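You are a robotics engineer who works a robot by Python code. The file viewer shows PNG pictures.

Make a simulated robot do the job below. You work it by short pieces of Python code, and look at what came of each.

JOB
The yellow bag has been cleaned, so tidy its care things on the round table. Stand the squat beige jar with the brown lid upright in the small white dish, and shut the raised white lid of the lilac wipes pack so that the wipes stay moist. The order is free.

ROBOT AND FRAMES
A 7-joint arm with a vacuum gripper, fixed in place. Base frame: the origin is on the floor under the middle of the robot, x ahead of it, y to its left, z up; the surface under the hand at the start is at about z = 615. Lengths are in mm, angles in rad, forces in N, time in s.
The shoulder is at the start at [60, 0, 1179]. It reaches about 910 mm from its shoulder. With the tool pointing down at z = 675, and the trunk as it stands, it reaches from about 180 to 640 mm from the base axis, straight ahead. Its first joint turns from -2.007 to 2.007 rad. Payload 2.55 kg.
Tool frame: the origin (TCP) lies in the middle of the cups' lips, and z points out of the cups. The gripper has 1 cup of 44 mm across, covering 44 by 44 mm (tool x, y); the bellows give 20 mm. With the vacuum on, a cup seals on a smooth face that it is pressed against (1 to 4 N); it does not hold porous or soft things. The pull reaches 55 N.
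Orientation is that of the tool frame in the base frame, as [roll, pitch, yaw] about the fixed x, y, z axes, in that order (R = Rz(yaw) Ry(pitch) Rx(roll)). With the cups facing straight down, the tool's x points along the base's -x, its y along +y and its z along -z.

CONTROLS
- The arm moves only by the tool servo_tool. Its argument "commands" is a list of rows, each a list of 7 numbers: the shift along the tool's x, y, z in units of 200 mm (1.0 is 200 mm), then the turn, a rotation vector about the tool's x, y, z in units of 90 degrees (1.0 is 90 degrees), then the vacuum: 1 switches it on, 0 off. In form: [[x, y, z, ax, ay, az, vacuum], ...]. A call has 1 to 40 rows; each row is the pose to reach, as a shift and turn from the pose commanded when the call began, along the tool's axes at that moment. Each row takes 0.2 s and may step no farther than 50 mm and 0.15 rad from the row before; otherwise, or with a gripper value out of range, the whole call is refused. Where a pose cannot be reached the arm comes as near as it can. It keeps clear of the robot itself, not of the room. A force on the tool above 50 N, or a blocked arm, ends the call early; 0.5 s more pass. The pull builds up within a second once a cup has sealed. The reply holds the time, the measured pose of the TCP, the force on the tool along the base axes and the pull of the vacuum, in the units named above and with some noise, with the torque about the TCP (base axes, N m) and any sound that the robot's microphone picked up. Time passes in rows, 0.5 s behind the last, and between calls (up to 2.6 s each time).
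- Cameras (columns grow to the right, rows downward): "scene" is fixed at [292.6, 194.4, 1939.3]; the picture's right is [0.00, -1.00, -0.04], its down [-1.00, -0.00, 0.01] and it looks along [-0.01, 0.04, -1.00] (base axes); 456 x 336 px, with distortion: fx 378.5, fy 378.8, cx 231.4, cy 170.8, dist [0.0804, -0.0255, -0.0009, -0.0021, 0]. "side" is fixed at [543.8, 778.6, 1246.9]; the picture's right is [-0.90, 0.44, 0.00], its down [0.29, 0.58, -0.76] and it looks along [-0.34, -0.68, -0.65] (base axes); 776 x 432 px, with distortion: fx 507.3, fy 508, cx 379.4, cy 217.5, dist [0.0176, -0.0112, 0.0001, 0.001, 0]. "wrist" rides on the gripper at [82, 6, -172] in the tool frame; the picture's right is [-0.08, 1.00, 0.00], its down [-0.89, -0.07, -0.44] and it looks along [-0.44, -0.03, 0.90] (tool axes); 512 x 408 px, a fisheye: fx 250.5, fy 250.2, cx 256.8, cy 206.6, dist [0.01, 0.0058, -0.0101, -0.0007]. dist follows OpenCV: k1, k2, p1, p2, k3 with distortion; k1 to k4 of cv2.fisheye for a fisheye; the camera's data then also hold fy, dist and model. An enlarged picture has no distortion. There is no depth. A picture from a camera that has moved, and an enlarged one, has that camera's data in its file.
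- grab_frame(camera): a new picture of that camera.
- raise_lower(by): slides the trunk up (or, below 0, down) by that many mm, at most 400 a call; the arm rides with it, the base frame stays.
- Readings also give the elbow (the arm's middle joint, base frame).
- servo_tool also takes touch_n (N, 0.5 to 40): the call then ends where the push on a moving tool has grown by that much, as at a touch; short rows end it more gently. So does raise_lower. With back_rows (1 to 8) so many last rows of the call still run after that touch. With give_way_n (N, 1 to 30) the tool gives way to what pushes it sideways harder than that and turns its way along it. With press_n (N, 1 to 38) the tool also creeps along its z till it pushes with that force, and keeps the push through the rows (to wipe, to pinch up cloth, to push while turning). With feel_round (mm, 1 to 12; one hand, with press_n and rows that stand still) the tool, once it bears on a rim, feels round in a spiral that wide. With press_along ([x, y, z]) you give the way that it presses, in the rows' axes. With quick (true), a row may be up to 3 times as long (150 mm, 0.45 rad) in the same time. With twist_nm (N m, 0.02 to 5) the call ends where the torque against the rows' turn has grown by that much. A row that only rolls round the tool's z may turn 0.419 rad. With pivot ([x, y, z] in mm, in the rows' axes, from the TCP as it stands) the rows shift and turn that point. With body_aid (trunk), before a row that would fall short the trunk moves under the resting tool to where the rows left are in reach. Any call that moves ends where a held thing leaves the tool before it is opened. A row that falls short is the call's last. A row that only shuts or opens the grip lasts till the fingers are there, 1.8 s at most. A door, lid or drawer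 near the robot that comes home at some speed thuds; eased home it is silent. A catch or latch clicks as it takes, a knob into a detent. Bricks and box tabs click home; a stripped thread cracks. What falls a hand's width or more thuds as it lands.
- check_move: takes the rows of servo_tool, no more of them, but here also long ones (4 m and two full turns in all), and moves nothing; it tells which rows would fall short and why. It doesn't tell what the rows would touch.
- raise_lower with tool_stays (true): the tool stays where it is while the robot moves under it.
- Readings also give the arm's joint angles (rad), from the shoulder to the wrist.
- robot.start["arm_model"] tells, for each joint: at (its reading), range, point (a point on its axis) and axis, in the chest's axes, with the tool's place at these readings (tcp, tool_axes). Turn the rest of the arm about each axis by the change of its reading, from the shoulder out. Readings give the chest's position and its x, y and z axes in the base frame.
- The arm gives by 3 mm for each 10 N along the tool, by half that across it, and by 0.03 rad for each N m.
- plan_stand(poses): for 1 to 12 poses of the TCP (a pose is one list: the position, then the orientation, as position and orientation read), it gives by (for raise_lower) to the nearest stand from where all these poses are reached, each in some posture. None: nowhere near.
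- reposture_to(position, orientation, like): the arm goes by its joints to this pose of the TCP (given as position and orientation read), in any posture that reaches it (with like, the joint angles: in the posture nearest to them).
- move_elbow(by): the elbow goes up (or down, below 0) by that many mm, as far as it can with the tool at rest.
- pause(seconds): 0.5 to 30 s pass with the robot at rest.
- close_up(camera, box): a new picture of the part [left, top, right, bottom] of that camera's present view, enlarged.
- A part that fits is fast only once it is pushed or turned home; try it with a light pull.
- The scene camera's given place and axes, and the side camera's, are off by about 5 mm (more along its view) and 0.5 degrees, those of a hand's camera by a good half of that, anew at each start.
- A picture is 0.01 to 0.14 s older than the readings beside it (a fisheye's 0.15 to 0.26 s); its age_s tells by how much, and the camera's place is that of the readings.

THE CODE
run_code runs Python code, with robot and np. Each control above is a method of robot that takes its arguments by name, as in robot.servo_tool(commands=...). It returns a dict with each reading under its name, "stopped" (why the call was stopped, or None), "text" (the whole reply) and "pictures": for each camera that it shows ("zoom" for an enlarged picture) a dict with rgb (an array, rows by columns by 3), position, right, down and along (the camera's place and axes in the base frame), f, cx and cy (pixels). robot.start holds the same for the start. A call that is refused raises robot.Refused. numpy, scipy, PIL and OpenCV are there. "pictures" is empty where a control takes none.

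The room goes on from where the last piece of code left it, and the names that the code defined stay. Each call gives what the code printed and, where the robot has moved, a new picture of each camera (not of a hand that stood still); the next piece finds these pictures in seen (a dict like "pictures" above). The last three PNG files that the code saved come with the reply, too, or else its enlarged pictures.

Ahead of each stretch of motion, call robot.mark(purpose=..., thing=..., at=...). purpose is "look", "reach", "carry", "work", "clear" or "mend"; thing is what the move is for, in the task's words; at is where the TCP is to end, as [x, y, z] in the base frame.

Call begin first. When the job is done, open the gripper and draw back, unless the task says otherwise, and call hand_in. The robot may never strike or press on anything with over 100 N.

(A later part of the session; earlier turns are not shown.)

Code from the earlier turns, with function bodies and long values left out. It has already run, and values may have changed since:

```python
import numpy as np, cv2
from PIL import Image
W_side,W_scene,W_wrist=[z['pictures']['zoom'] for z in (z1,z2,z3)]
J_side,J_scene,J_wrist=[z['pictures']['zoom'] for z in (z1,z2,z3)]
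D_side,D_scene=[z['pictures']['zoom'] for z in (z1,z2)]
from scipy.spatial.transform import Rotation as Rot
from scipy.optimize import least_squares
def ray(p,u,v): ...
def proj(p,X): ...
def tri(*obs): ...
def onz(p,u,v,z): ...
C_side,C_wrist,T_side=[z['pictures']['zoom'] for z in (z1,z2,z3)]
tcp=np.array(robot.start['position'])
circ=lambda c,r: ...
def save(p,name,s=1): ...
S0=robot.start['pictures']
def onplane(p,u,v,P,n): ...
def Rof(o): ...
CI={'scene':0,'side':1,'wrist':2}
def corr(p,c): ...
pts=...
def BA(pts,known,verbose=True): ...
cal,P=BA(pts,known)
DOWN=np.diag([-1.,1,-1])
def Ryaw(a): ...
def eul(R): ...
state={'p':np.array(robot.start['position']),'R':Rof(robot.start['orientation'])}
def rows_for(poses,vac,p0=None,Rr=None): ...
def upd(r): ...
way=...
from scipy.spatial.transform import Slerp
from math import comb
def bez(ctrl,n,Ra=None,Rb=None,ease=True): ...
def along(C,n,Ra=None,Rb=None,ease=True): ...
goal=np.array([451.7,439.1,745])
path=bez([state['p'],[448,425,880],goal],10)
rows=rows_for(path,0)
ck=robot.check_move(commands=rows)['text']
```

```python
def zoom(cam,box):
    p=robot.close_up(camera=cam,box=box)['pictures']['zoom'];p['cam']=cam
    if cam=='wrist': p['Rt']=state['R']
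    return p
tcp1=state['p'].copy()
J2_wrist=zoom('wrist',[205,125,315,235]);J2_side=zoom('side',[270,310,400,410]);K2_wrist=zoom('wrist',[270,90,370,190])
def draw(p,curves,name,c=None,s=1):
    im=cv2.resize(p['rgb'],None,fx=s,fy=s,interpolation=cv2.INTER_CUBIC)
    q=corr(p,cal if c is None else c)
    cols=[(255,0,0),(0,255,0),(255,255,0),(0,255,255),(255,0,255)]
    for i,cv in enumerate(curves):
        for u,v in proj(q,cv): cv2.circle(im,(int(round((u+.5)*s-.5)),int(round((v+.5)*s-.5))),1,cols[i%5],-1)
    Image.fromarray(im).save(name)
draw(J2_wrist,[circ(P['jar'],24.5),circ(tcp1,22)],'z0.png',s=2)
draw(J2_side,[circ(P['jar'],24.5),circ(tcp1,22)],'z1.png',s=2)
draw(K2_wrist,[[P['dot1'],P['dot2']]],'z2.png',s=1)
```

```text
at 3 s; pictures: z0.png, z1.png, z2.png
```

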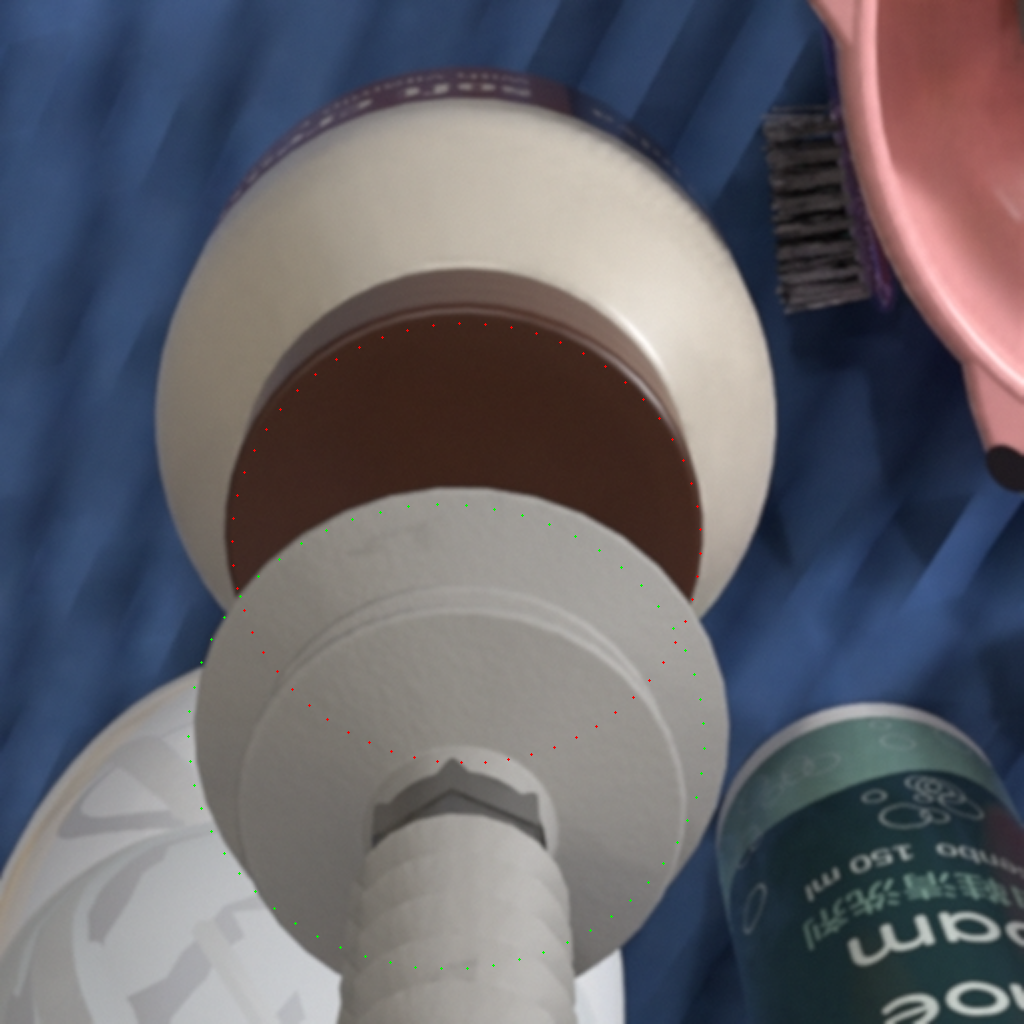

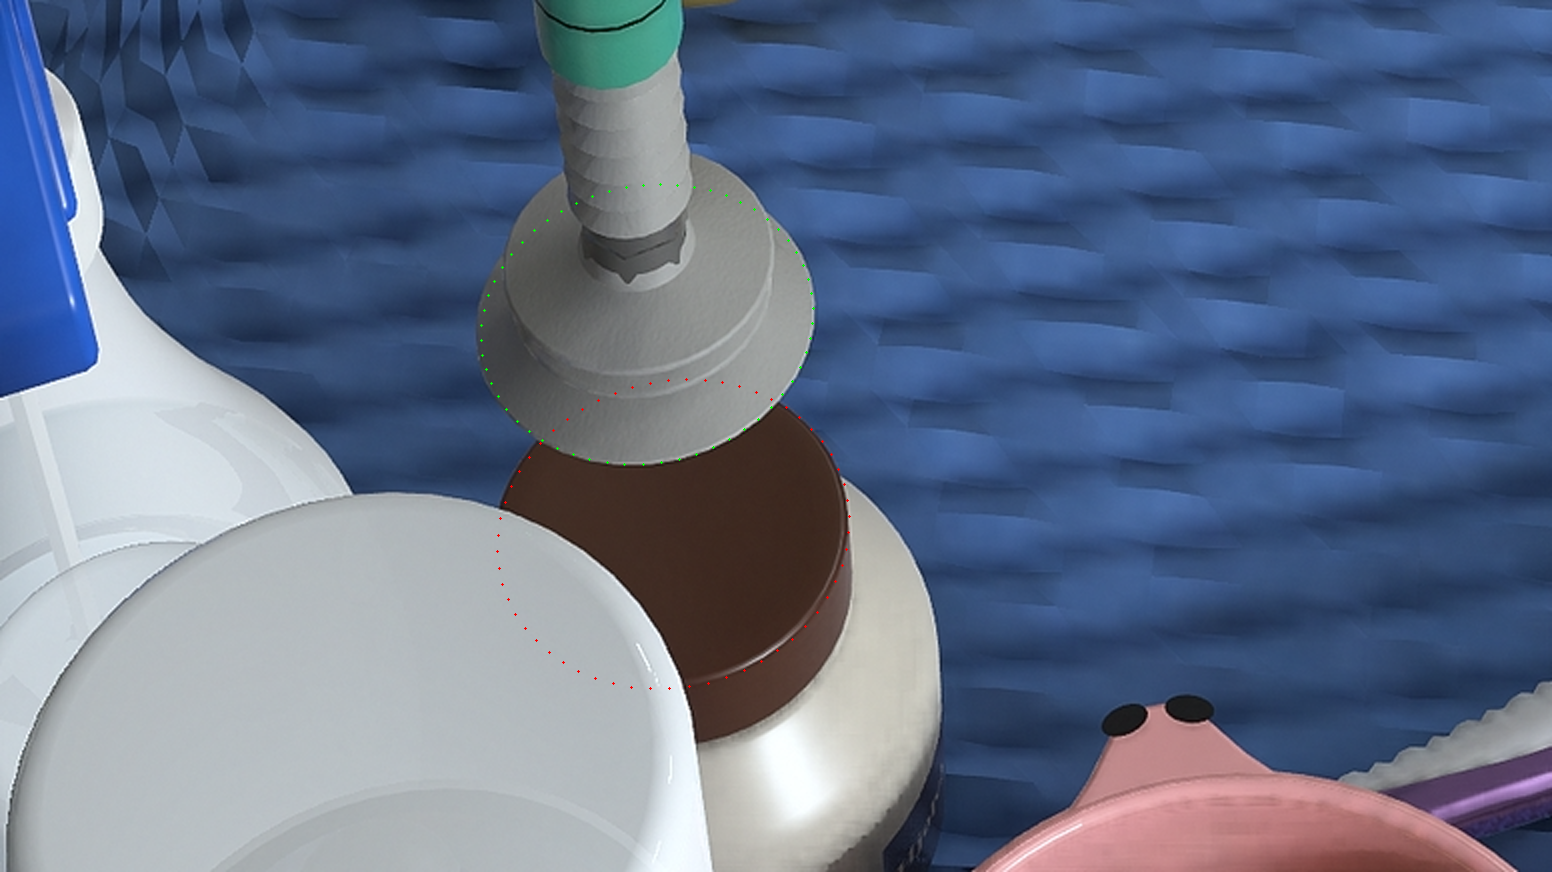

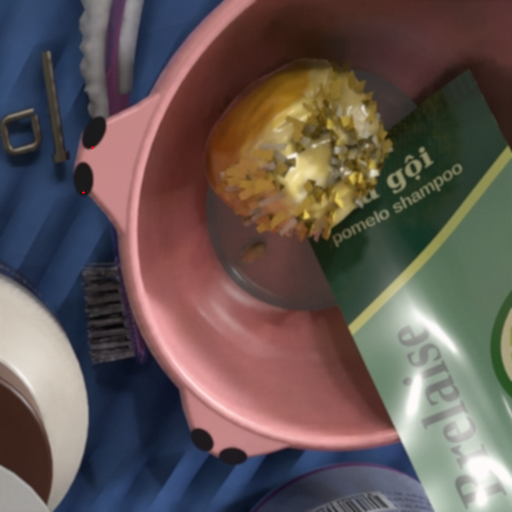

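```python
h=lambda L:[((u+.5)/2-.5,(v+.5)/2-.5) for u,v in L]
pts['dot1'].append((K2_wrist,83,178)); pts['dot2'].append((K2_wrist,94,133))
pts['dot3']=[(J_wrist,407,276),(K2_wrist,202,440),(J_scene,128,169)]
pts['dot4']=[(J_wrist,427,288),(K2_wrist,233,456),(J_scene,116,163)]
cupw=h([(195,740),(729,720),(465,486),(240,596),(692,597),(300,940),(640,933)])
cups=h([(477,335),(815,305),(630,465),(542,441),(779,402)])
edges={'jar':[(J2_wrist,h([(229,530),(700,530),(465,312),(300,378),(630,378)])),(J2_side,h([(846,520),(700,682),(503,505),(790,412),(790,637)]))]}
kcirc=[(tcp1,J2_wrist,cupw),(tcp1,J2_side,cups),(tcp,C_side,[(277,315),(512,290),(380,368),(320,359),(470,344)]),(tcp,C_wrist,[(87,245),(423,245),(255,92),(150,378),(360,372)])]
def corr(p,c):
    k=CI[p['cam']];t=c[6*k:6*k+3];w=c[6*k+3:6*k+6]
    A=np.stack([p['right'],p['down'],p['along']],1)
    R=Rot.from_rotvec(A@w).as_matrix()
    q=dict(p);q['position']=np.array(p['position'])+A@t
    for a in('right','down','along'): q[a]=R@np.array(p[a])
    return q
def BA2(pts,edges,kcirc,zfix={},verbose=True):
    names=list(pts);X0=np.concatenate([tri(*pts[n])[0] for n in names]);en=list(edges)
    sig=np.array([4,4,9,.007,.007,.007]*2+[2.5,2.5,6,.004,.004,.004]);m=18+3*len(names)
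    def f(x):
        c=x[:18]*sig;r=list(x[:18])
        for i,n in enumerate(names):
            X=x[18+3*i:21+3*i]
            for p,u,v in pts[n]:
                q=corr(p,c);dd=np.linalg.norm(X-q['position'])
                r+=list((proj(q,X)[0]-[u,v])/p['f']*dd/0.7)
            if n in edges:
                for p,L in edges[n]:
                    q=corr(p,c)
                    r+=[(np.linalg.norm(onz(q,u,v,X[2])-X)-x[m+en.index(n)])/0.6 for u,v in L]
            if n in zfix: r.append((X[2]-zfix[n][0])/zfix[n][1])
        for X,p,L in kcirc:
            q=corr(p,c);Xz=X+[0,0,x[-2]]
            r+=[(np.linalg.norm(onz(q,u,v,Xz[2])-Xz)-22-x[-1])/0.6 for u,v in L]
        r+=[x[-2]/1.5,x[-1]/0.5]
        return np.array(r)
    s=least_squares(f,np.r_[np.zeros(18),X0,[25]*len(en),0,0])
    cov=np.linalg.inv(s.jac.T@s.jac);sd=np.sqrt(np.diag(cov))
    out={n:s.x[18+3*i:21+3*i] for i,n in enumerate(names)}
    if verbose:
        print('cost',2*s.cost,len(s.fun)-len(s.x));print(s.x[:18]);print('radii, cup dz, dr',s.x[m:])
        for i,n in enumerate(names): print(n,out[n],sd[18+3*i:21+3*i])
        print(s.fun[18:])
    return s.x[:18]*sig,out
cal,P=BA2(pts,edges,kcirc)
print(J2_wrist['position'],tcp1)
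```

```text
cost 58.808970458783584 67
[ 1.4 -0.7 -0.1 -0.1  1.1 -0.7  0.2 -0.5  0.  -1.5 -0.1 -0.4  0.3 -0.   1.2  1.5  0.4 -0.1]
radii, cup dz, dr [24.3  0.2  0.6]
jar [451.2 438.1 695.7] [0.4 0.4 1.7]
c1 [556.   37.  627.3] [1.3 1.6 2.8]
c2 [558.3 112.4 627.6] [1.1 1.3 2.6]
c3 [421.1  41.1 626.4] [1.2 1.6 2.9]
dish [139.1 358.2 640.9] [1.1 1.1 2.5]
dishb [138.6 357.8 623.9] [1.1 1.1 2.5]
dot1 [398.4 474.5 661. ] [0.5 0.5 1.9]
dot2 [389.4 476.9 660.6] [0.5 0.5 1.9]
teal [611.  396.3 835. ] [0.6 0.7 1.6]
open [485.8  77.3 638.5] [1.1 1.4 2.7]
dot3 [460.8 502.1 658.4] [0.9 1.  3.3]
dot4 [465.1 509.5 659.5] [0.9 1.  3.2]
[-0.5 -0.2 -0.1 -0.1  0.1  0.2  0.2  0.2 -0.  -0.3 -0.2  0.  -0.1  0.2  0.  -0.  -0.3  0.2 -0.2  0.5 -0.2  0.2  0.1  0.1 -0.   0.1 -0.1  0.2 -0.2  0.2 -0.3
 -0.5 -0.3 -0.4  0.1 -0.   0.  -0.   0.7 -0.   0.4 -0.6  0.   0.2  0.7 -0.7  1.1  0.8  0.1  1.5  0.1  0.2  0.5 -0.7  0.6  0.6 -0.2  1.4  1.2 -0.   0.5 -0.1
  0.7 -1.5 -0.2 -0.  -0.   0.3  0.   0.1 -0.2  0.5 -0.9 -0.1 -1.1  0.5  0.1 -0.1 -0.9 -0.1 -0.8 -0.2 -1.5  0.3  1.5 -0.3  1.8 -0.2  1.2 -0.8 -0.1  0.3 -0.2
  0.6 -0.6 -0.5  0.4  0.  -0.2  0.5 -2.5 -0.4  2.8 -0.5  0.2  1.2]
[368.  445.6 918.9] [451.1 437.7 746.2]
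at 3 s; pictures: none, as the robot has not moved
```

```python
p0=state['p'].copy()
zs=np.r_[np.arange(741,700,-5),np.arange(698,682,-3)]
path=[(np.array([451.2,438.1,z]),DOWN) for z in zs]
rows=rows_for(path,[1 if z<715 else 0 for z in zs])
ck=robot.check_move(commands=rows)['text'];print(ck)
if 'every row' in ck:
    robot.mark(purpose='reach',thing='squat beige jar with the brown lid',at=[451.2,438.1,693])
    r=upd(robot.servo_tool(commands=rows,touch_n=3.5))
```

```text
every row is in reach
time: 5.6
position: [448.3, 438.8, 704.3]
orientation: [3.138, 0.004, -3.141]
contact_force: [-0.4, 0.0, 0.1]
torque: [0.01, -0.04, 0.03]
pull: 54.4
joint angles: [-0.841, 1.545, 0.054, 0.63, 0.003, 0.908, 0.84]
elbow: [267.3, 232.2, 1144.3]
joints allow a turn about the tool's z of: [2.094, -3.84]
trunk travel left (down, up): [-731.0, 259.0]
chest position: [-1.8, 0.6, 1178.1]
chest axes: [[1.0, 0.0, 0.0017], [0.0, 1.0, -0.0001], [-0.0017, 0.0001, 1.0]]
stopped in row 10: the force on the tool changed by as much as was asked; the commanded pose now lies on the row's line, as far along as the tool got
at 6 s; pictures: scene, wrist, side
```

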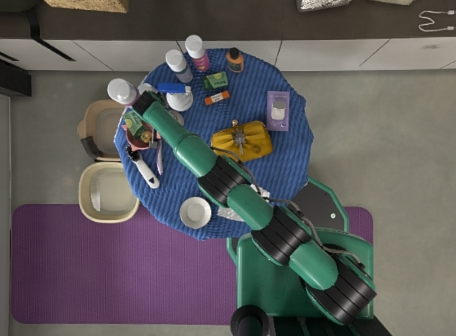

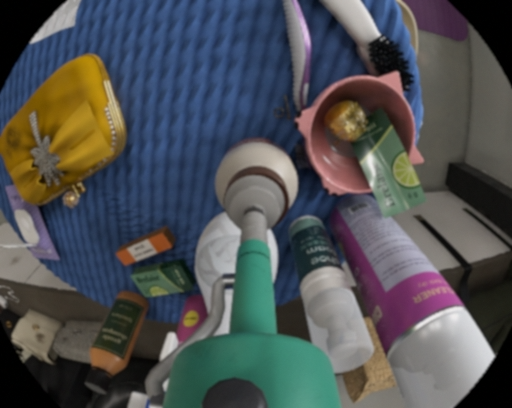

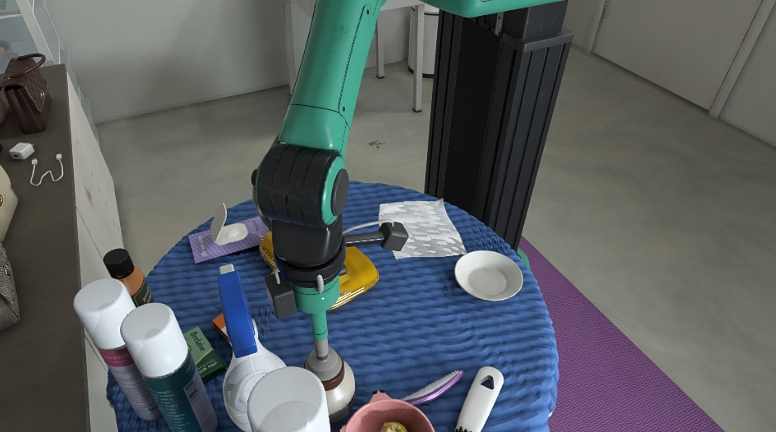

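```python
tcp2=state['p'].copy()
J3_wrist=zoom('wrist',[205,125,315,235]);J3_side=zoom('side',[270,320,400,420]);G=zoom('side',[200,240,380,360])
print(J3_wrist['position'])
draw(J3_wrist,[circ(P['jar'],24.3),circ(tcp2,22.6)],'z0.png',s=2)
draw(J3_side,[circ(P['jar'],24.3),circ(tcp2,22.6)],'z1.png',s=2)
save(G,'z2.png')
```

```text
[365.3 441.9 876.4]
at 6 s; pictures: z0.png, z1.png, z2.png
```

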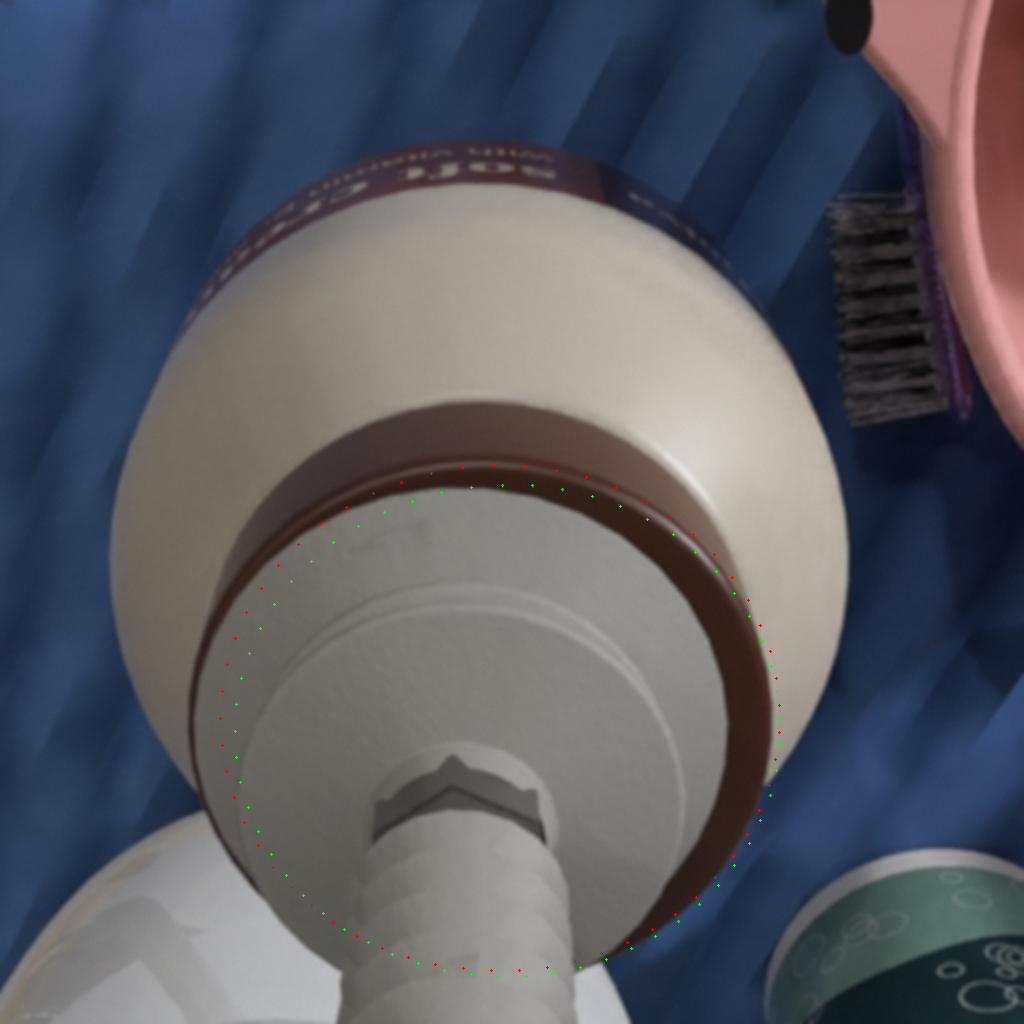

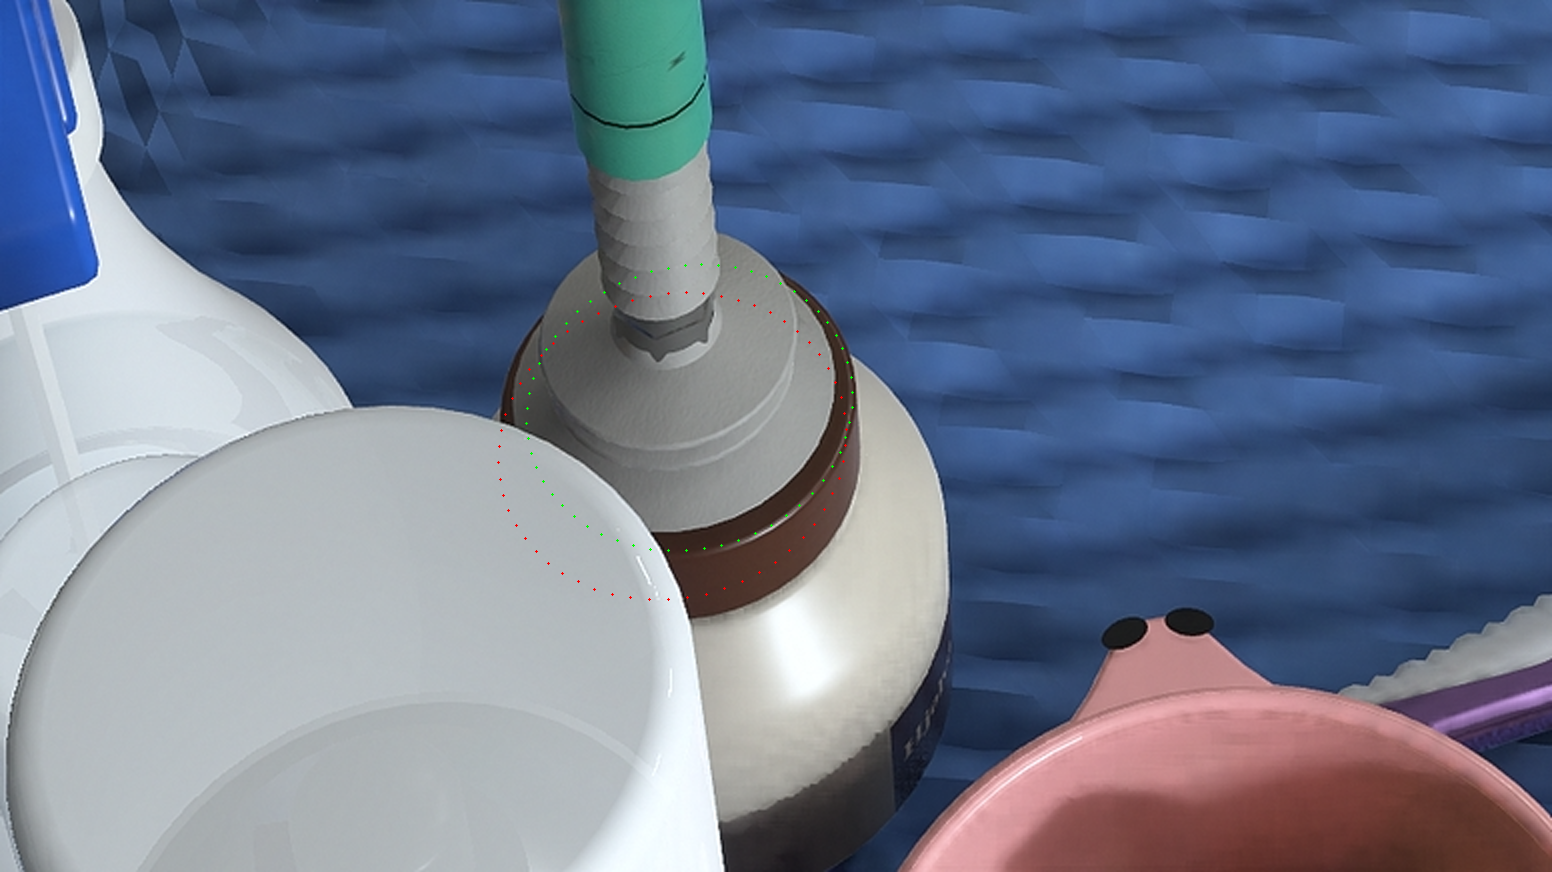

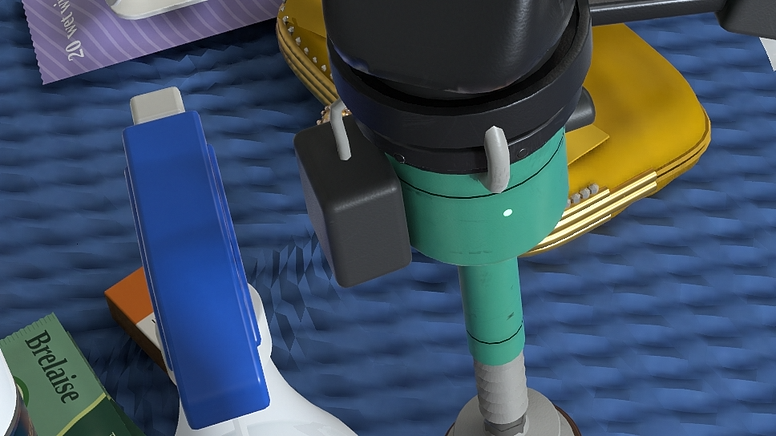

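```python
# the commanded pose lies on the descent line; the reading was taken while the trunk swayed
state['p']=np.array([450.5,438.1,702.0]);state['R']=DOWN
p0=state['p'].copy();goal=np.array([139.2,356.8,742])
path=bez([p0,p0+[0,0,70],p0+[-30,-15,100],goal+[0,0,65],goal],17)
print(np.array([p for p,_ in path]))
rows=rows_for(path,1)
ck=robot.check_move(commands=rows)['text'];print(ck)
if 'every row' in ck:
    robot.mark(purpose='carry',thing='squat beige jar with the brown lid, to the small white dish',at=[139.2,356.8,704])
    r=upd(robot.servo_tool(commands=rows))
```

```text
[[450.5 438.1 705.8]
 [449.8 437.8 716.6]
 [446.2 436.5 733.1]
 [435.  432.8 751.5]
 [414.5 426.7 766.6]
 [387.9 419.3 776.9]
 [357.7 411.2 783.5]
 [325.7 402.9 787.3]
 [293.  394.5 788.8]
 [260.8 386.4 788.1]
 [229.9 378.7 785.5]
 [201.5 371.8 781. ]
 [176.8 365.8 774.5]
 [157.1 361.1 765.8]
 [144.2 358.  755.4]
 [139.6 356.9 745.8]
 [139.2 356.8 742. ]]
every row is in reach
time: 10.1
position: [140.0, 357.8, 744.9]
orientation: [3.141, -0.003, 3.141]
contact_force: [0.4, 0.9, -1.7]
torque: [-0.01, 0.01, 0.01]
pull: 55.0
joint angles: [-1.346, 0.686, 0.565, 1.66, 0.021, 0.234, 1.325]
elbow: [118.9, 250.8, 1314.7]
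joints allow a turn about the tool's z of: [1.571, -4.363]
trunk travel left (down, up): [-731.0, 259.0]
chest position: [-1.3, 0.8, 1178.1]
chest axes: [[1.0, 0.0, 0.0013], [0.0, 1.0, -0.0003], [-0.0013, 0.0003, 1.0]]
at 10 s; pictures: scene, wrist, side
```

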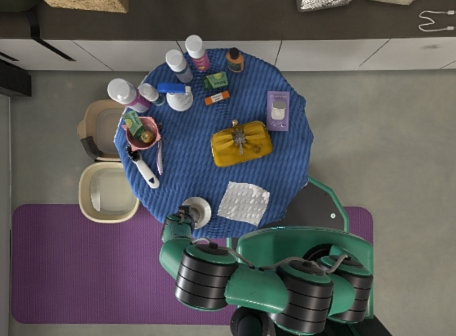

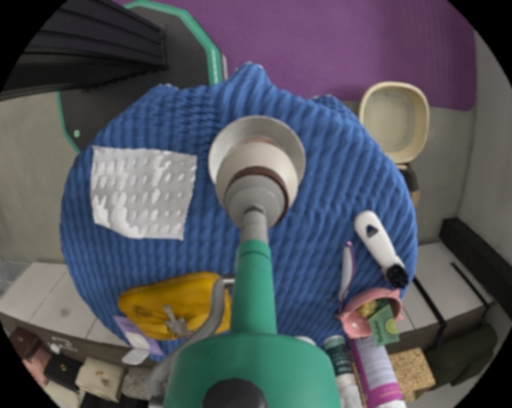

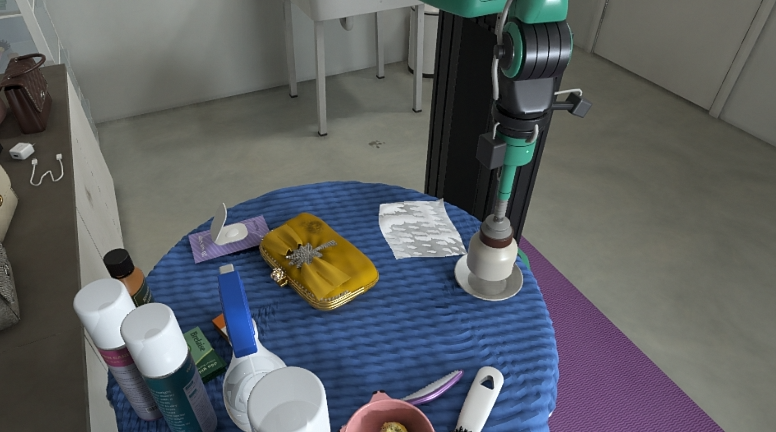

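```python
tcp3=state['p'].copy()
D2_wrist=zoom('wrist',[195,108,320,233]);D2_side=zoom('side',[420,200,560,310])
print(D2_wrist['position'])
rr=np.mean([np.linalg.norm(onz(corr(D_scene,cal),u,v,P['dish'][2])-P['dish']) for u,v in[(124,173),(309,173),(216,81),(216,266)]]);print(rr)
draw(D2_wrist,[circ(P['dish'],rr),circ(tcp3,22.6),circ(P['dishb'],30)],'z0.png',s=2)
draw(D2_side,[circ(P['dish'],rr),circ(tcp3,22.6),circ(P['dishb'],30),circ(tcp3+[0,1.4,-80],31)],'z1.png',s=2)
```

```text
[ 58.1 365.1 915.9]
54.44365434636258
at 10 s; pictures: z0.png, z1.png
```

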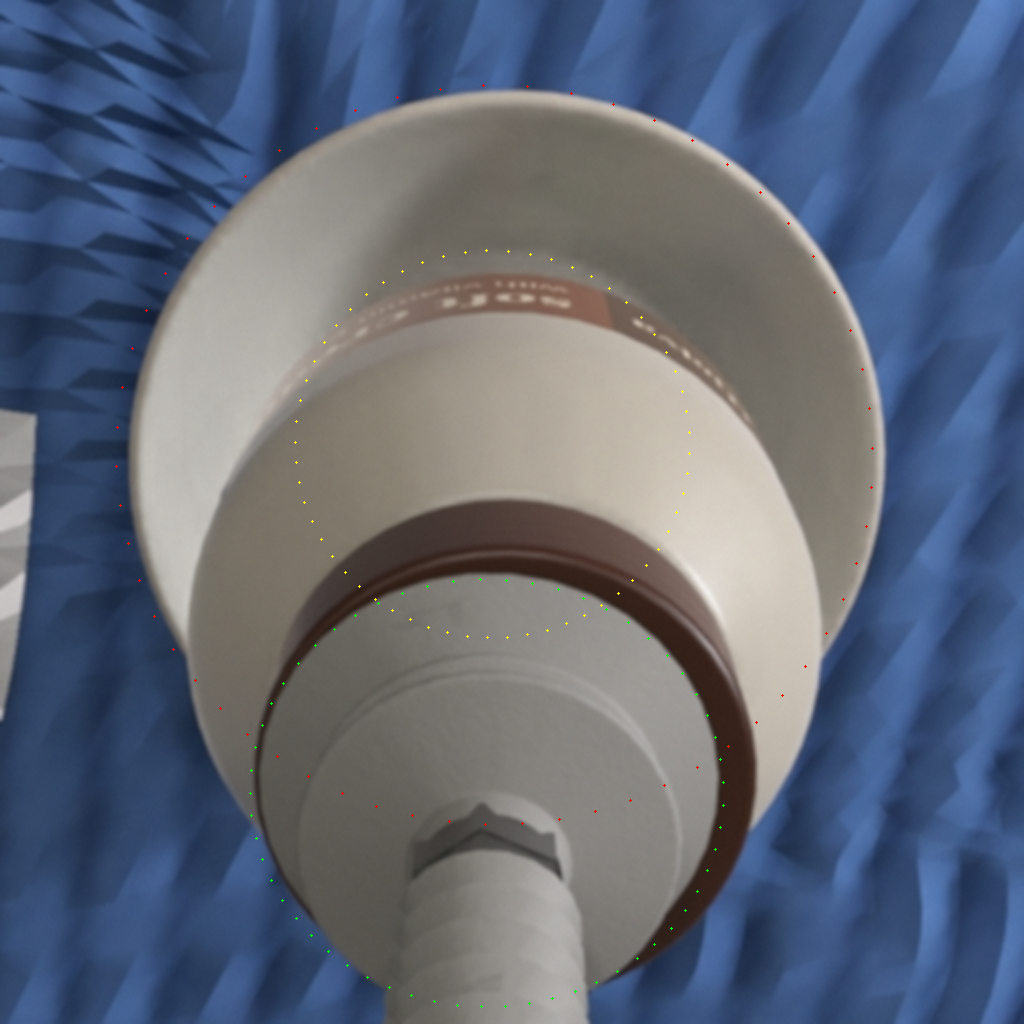

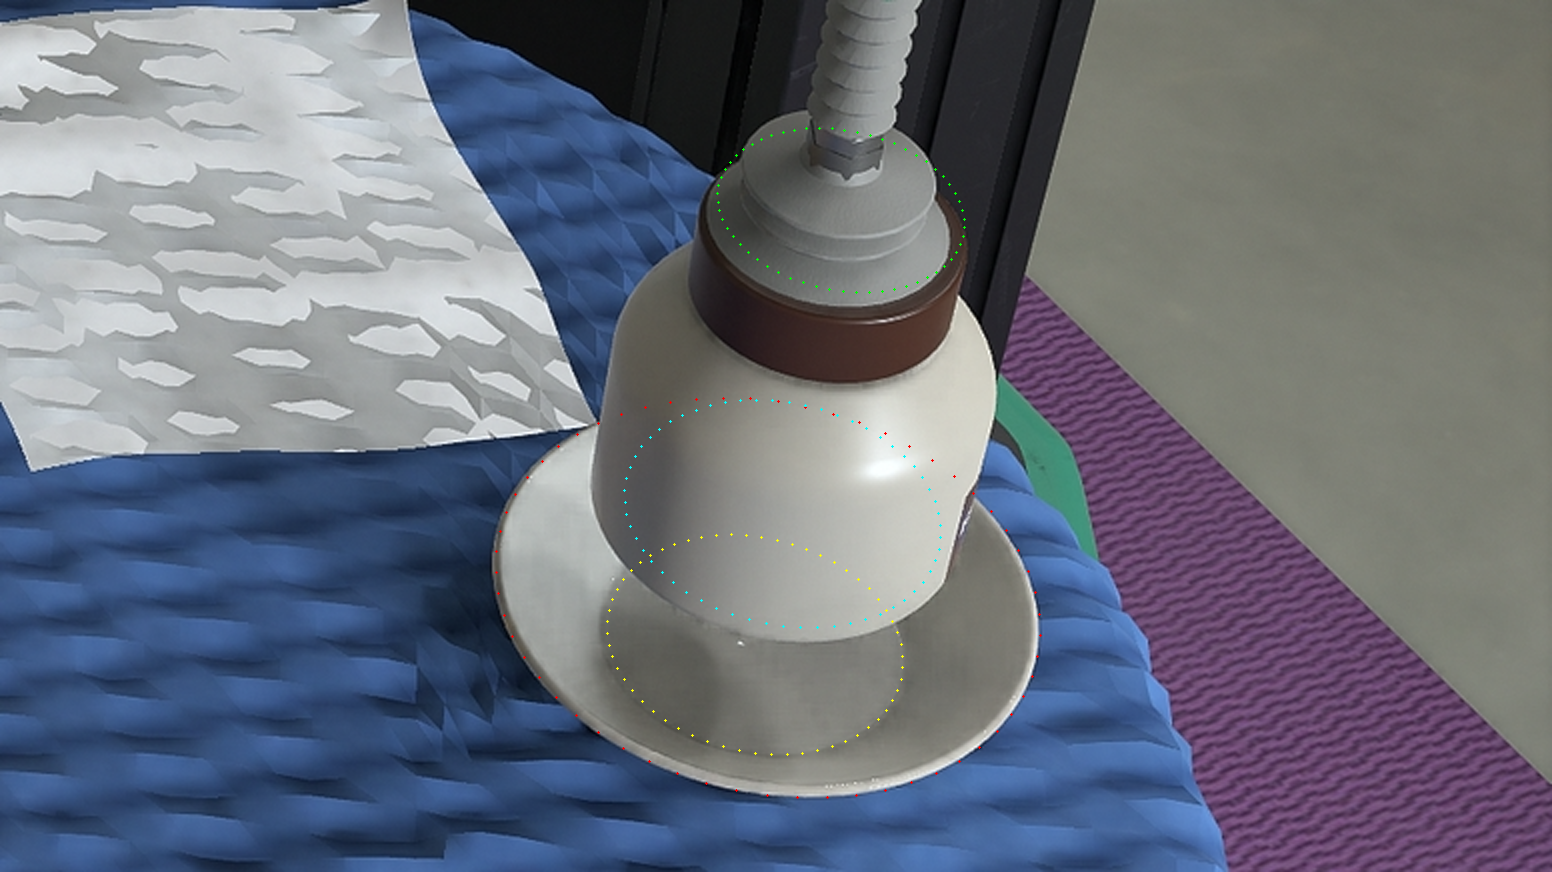

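```python
def fitc(p,L,z=None,r=None,x0=None):
    q=corr(p,cal)
    def f(x):
        zz=z if z is not None else x[2]; rr=r if r is not None else x[2]
        return [np.linalg.norm(onz(q,u,v,zz)[:2]-x[:2])-rr for u,v in L]
    s=least_squares(f,x0);return s.x,np.abs(s.fun).max()
Ld=h([(129,465),(886,450),(510,89),(186,655),(822,660),(240,195),(776,195)])
print('dish wrist z fixed',fitc(D2_wrist,Ld,z=641,x0=[140,358,54]))
print('dish wrist r fixed',fitc(D2_wrist,Ld,r=54.5,x0=[140,358,641]))
Lc=h([(261,780),(718,770),(490,573),(330,633),(650,631),(620,962)])
print('cup wrist',fitc(D2_wrist,Lc,z=tcp3[2],x0=[140,358,22]),tcp3)
Ll=h([(255,775),(756,770),(505,549),(330,611),(682,611),(640,960)])
print('lid wrist',fitc(D2_wrist,Ll,z=tcp3[2]-1,x0=[140,358,25]))
Ls=h([(493,560),(1040,625),(810,797),(600,422),(975,497),(577,716),(980,750)])
print('dish side',fitc(D2_side,Ls,z=641,x0=[140,358,54]))
Lb=h([(591,490),(625,565),(700,619),(810,642),(890,626),(945,582)])
for z in (660,663,666,669): print('jar base side',z,fitc(D2_side,Lb,z=z,x0=[140,358,34]))
Lt=h([(700,210),(967,255),(850,320),(750,290),(940,298),(715,177),(940,192)])
for z in (741,743,745):print('jar lid side',z,fitc(D2_side,Lt,z=z,x0=[140,358,25]))
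```

```text
dish wrist z fixed (array([139.6, 360. ,  54.5]), np.float64(0.1921917660321668))
dish wrist r fixed (array([139.6, 360. , 641. ]), np.float64(0.19233171000190197))
cup wrist (array([139.1, 358.3,  22.1]), np.float64(0.39252235985893336)) [140.  357.8 744.9]
lid wrist (array([138.6, 359.7,  23.8]), np.float64(0.27856600101437223))
dish side (array([139.3, 358.4,  54.5]), np.float64(0.5274665470377116))
jar base side 660 (array([136.7, 353.7,  36.6]), np.float64(0.16821678126769513))
jar base side 663 (array([138.7, 355.8,  36.5]), np.float64(0.16735912746751325))
jar base side 666 (array([140.8, 358. ,  36.3]), np.float64(0.1665014898380761))
jar base side 669 (array([142.9, 360.2,  36.1]), np.float64(0.16564381767823022))
jar lid side 741 (array([141.6, 358.8,  24.5]), np.float64(0.1876251976695542))
jar lid side 743 (array([143.2, 360.4,  24.4]), np.float64(0.1868856526513092))
jar lid side 745 (array([144.8, 362.1,  24.3]), np.float64(0.18614610278476107))
at 10 s; pictures: none, as the robot has not moved
```

```python
p0=state['p'].copy();xy=p0[:2]+[-1.2,0.6]
zs=np.r_[np.arange(740,716,-5),np.arange(717,696,-2)]
state['R']=DOWN
path=[(np.array([*xy,z]),DOWN) for z in zs]
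robot.mark(purpose='carry',thing='squat beige jar with the brown lid, into the small white dish',at=[float(xy[0]),float(xy[1]),706])
r=upd(robot.servo_tool(commands=rows_for(path,1),touch_n=3.0))
```

```text
time: 13.2
position: [138.6, 358.9, 706.6]
orientation: [3.139, -0.003, 3.141]
contact_force: [0.6, 0.8, -0.6]
torque: [0.01, 0.0, -0.01]
pull: 55.3
joint angles: [-1.347, 0.798, 0.581, 1.576, 0.024, 0.187, 1.325]
elbow: [118.6, 266.2, 1281.9]
joints allow a turn about the tool's z of: [1.571, -4.363]
trunk travel left (down, up): [-731.0, 259.0]
chest position: [-1.3, 0.8, 1178.1]
chest axes: [[1.0, 0.0, 0.0014], [0.0, 1.0, -0.0002], [-0.0014, 0.0002, 1.0]]
stopped in row 13: the force on the tool changed by as much as was asked; the commanded pose now lies on the row's line, as far along as the tool got
at 13 s; pictures: scene, wrist, side
```

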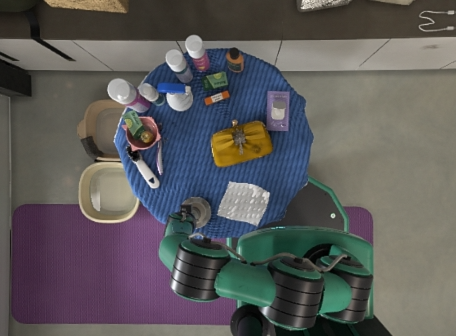

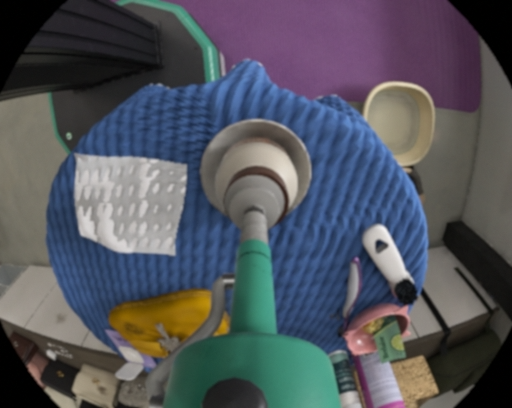

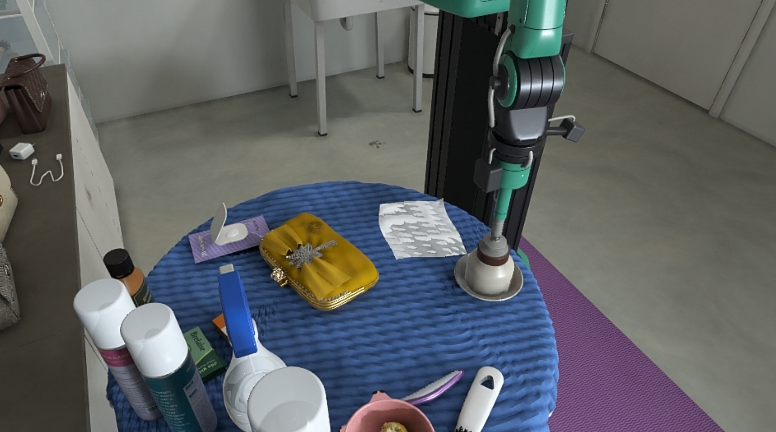

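```python
tcp4=state['p'].copy()
D3_wrist=zoom('wrist',[190,108,320,238]);D3_side=zoom('side',[420,210,560,310])
save(D3_wrist,'z0.png',1.5);save(D3_side,'z1.png',1.5)
W2_side=zoom('side',[170,195,290,268]);W2_scene=zoom('scene',[250,83,310,139])
save(W2_side,'z2.png',2)
```

```text
at 13 s; pictures: z0.png, z1.png, z2.png
```

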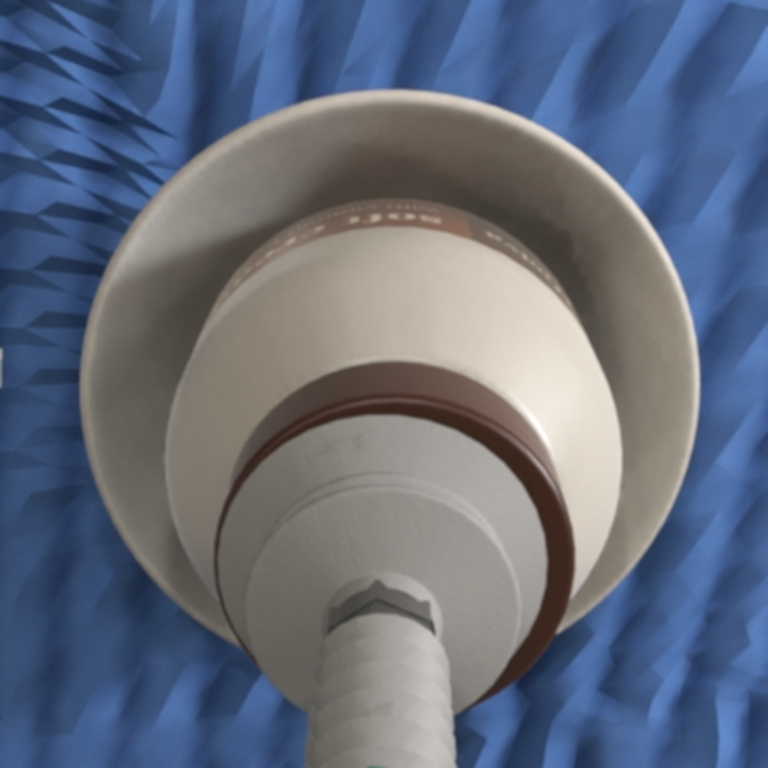

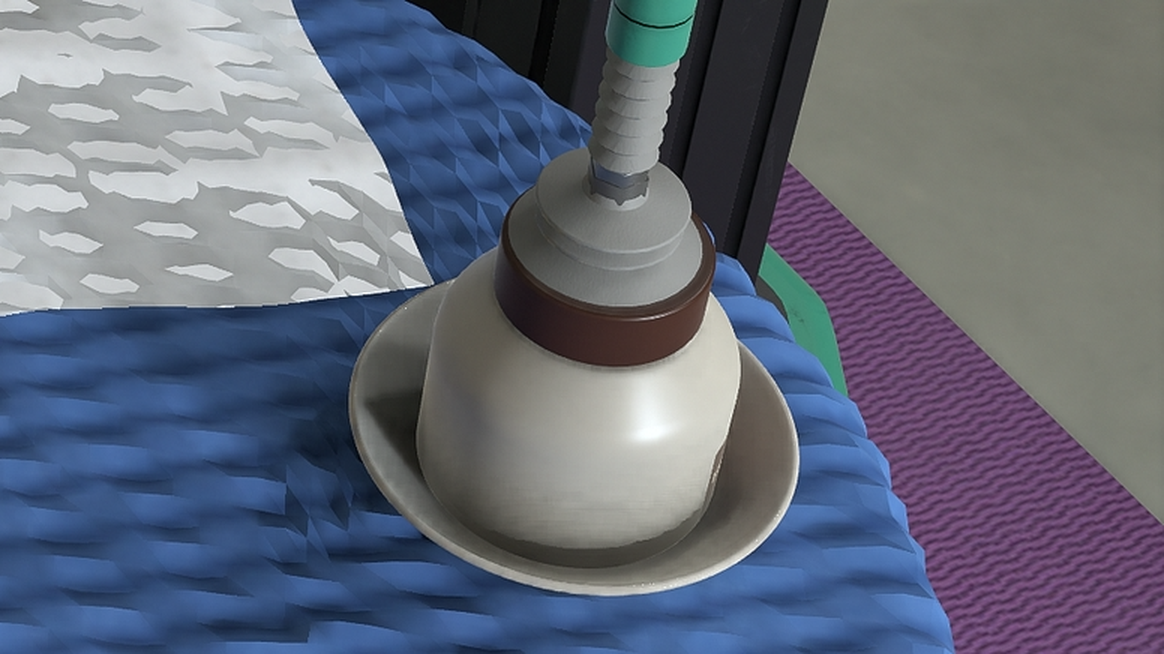

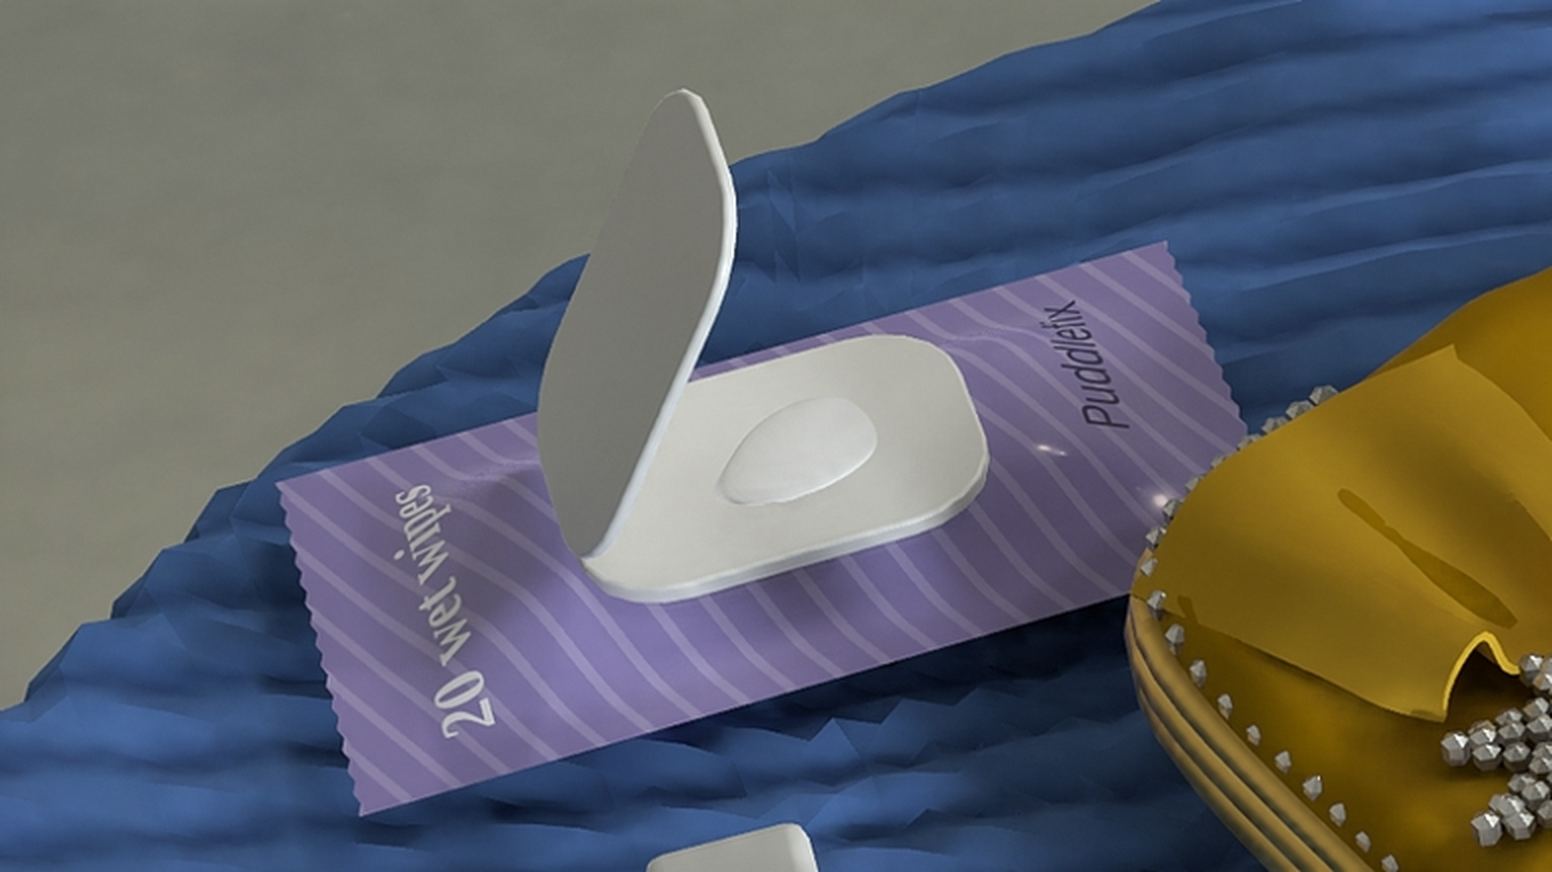

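```python
def rrect(L,W,r,n=12,m=30):
    out=[]
    cs=[(L/2-r,W/2-r),(-L/2+r,W/2-r),(-L/2+r,-W/2+r),(L/2-r,-W/2+r)]
    for k,(cx,cy) in enumerate(cs):
        a=np.linspace(k*np.pi/2,(k+1)*np.pi/2,n);arc=np.stack([cx+r*np.cos(a),cy+r*np.sin(a)],1)
        nx=np.array(cs[(k+1)%4])+r*np.array([np.cos(a[-1]),np.sin(a[-1])])
        out+= [arc,np.linspace(arc[-1],nx,m)[1:-1]]
    return np.concatenate(out)
def packmodel(x,n=12,m=30):
    cx,cy,cz,yaw,L,W,r,ang=x
    q=rrect(L,W,r,n,m);ex=np.array([np.cos(yaw),np.sin(yaw),0]);ey=np.array([-np.sin(yaw),np.cos(yaw),0]);c=np.array([cx,cy,cz])
    base=c+q[:,:1]*ex+q[:,1:]*ey
    H=c+L/2*ex;d=-np.cos(ang)*ex+np.array([0,0,np.sin(ang)]);nrm=np.sin(ang)*ex+np.array([0,0,np.cos(ang)])
    lid=H+(L/2-q[:,:1])*d+q[:,1:]*ey+2.0*nrm
    return base,lid,H
def dpoly(C,pt):
    A=C;B=np.roll(C,-1,0);AB=B-A;t=np.clip(((pt-A)*AB).sum(1)/((AB**2).sum(1)+1e-9),0,1)
    return np.linalg.norm(A+t[:,None]*AB-pt,axis=1).min()
obsb=[(W2_side,h([(700,381),(860,338),(900,335),(945,350),(970,395),(987,455),(970,492),(920,517),(800,550),(660,589),(620,587)])),
      (W_scene,[(181,170),(181,200),(187,213),(200,218),(235,219),(249,213),(254,198),(254,170)]),
      (W_wrist,[(188,255),(195,236),(215,229),(260,228),(283,239),(296,265),(310,330),(200,310)])]
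obsl=[(W2_side,h([(680,92),(655,112),(600,240),(545,370),(538,420),(555,505),(585,556),(612,528),(670,395),(720,265),(724,200),(700,120)])),
      (W_scene,[(200,119),(240,119),(258,128),(262,148),(252,158),(205,156),(188,148),(185,130)]),
      (W_wrist,[(140,345),(160,340),(225,340),(260,346),(303,364),(285,371),(215,372),(170,360)])]
def ff(x):
    b,l,_=packmodel(x);r=[]
    for obs,C in((obsb,b),(obsl,l)):
        for p,L in obs:
            q=corr(p,cal);uv=proj(q,C);sc=np.linalg.norm(C[0]-q['position'])/p['f']
            r+=[dpoly(uv,np.array(pt))*sc for pt in L]
    return r
s=least_squares(ff,[488,77,638,-0.03,62,45,12,1.1],x_scale=[1,1,1,.02,1,1,1,.02]);PM=s.x
with np.printoptions(precision=2): print(PM,np.degrees(PM[7]),np.abs(s.fun).max(),packmodel(PM)[2])
b,l,H=packmodel(PM,6,10)
draw(W2_side,[b,l],'z0.png',s=1.5);draw(W_scene,[b,l],'z1.png',s=2);draw(W_wrist,[b,l],'z2.png',s=1.5)
print('bag corner',tri((corr(W_side,cal),527,256),(corr(W_wrist,cal),355,192)))
print('bag brooch',tri((corr(S0['side'],cal),301,255),(corr(S0['wrist'],cal),202,115)))
```

```text
[489.57  77.11 640.1   -0.06  59.92  43.94   8.58   1.01] 57.60607987810574 3.379517645172301 [519.48  75.42 640.1 ]
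bag corner (array([445.8, 140.2, 661. ]), array([0.6, 0.6]))
bag brooch (array([399.1, 208.8, 664.2]), array([2.5, 2.5]))
at 13 s; pictures: z0.png, z1.png, z2.png
```

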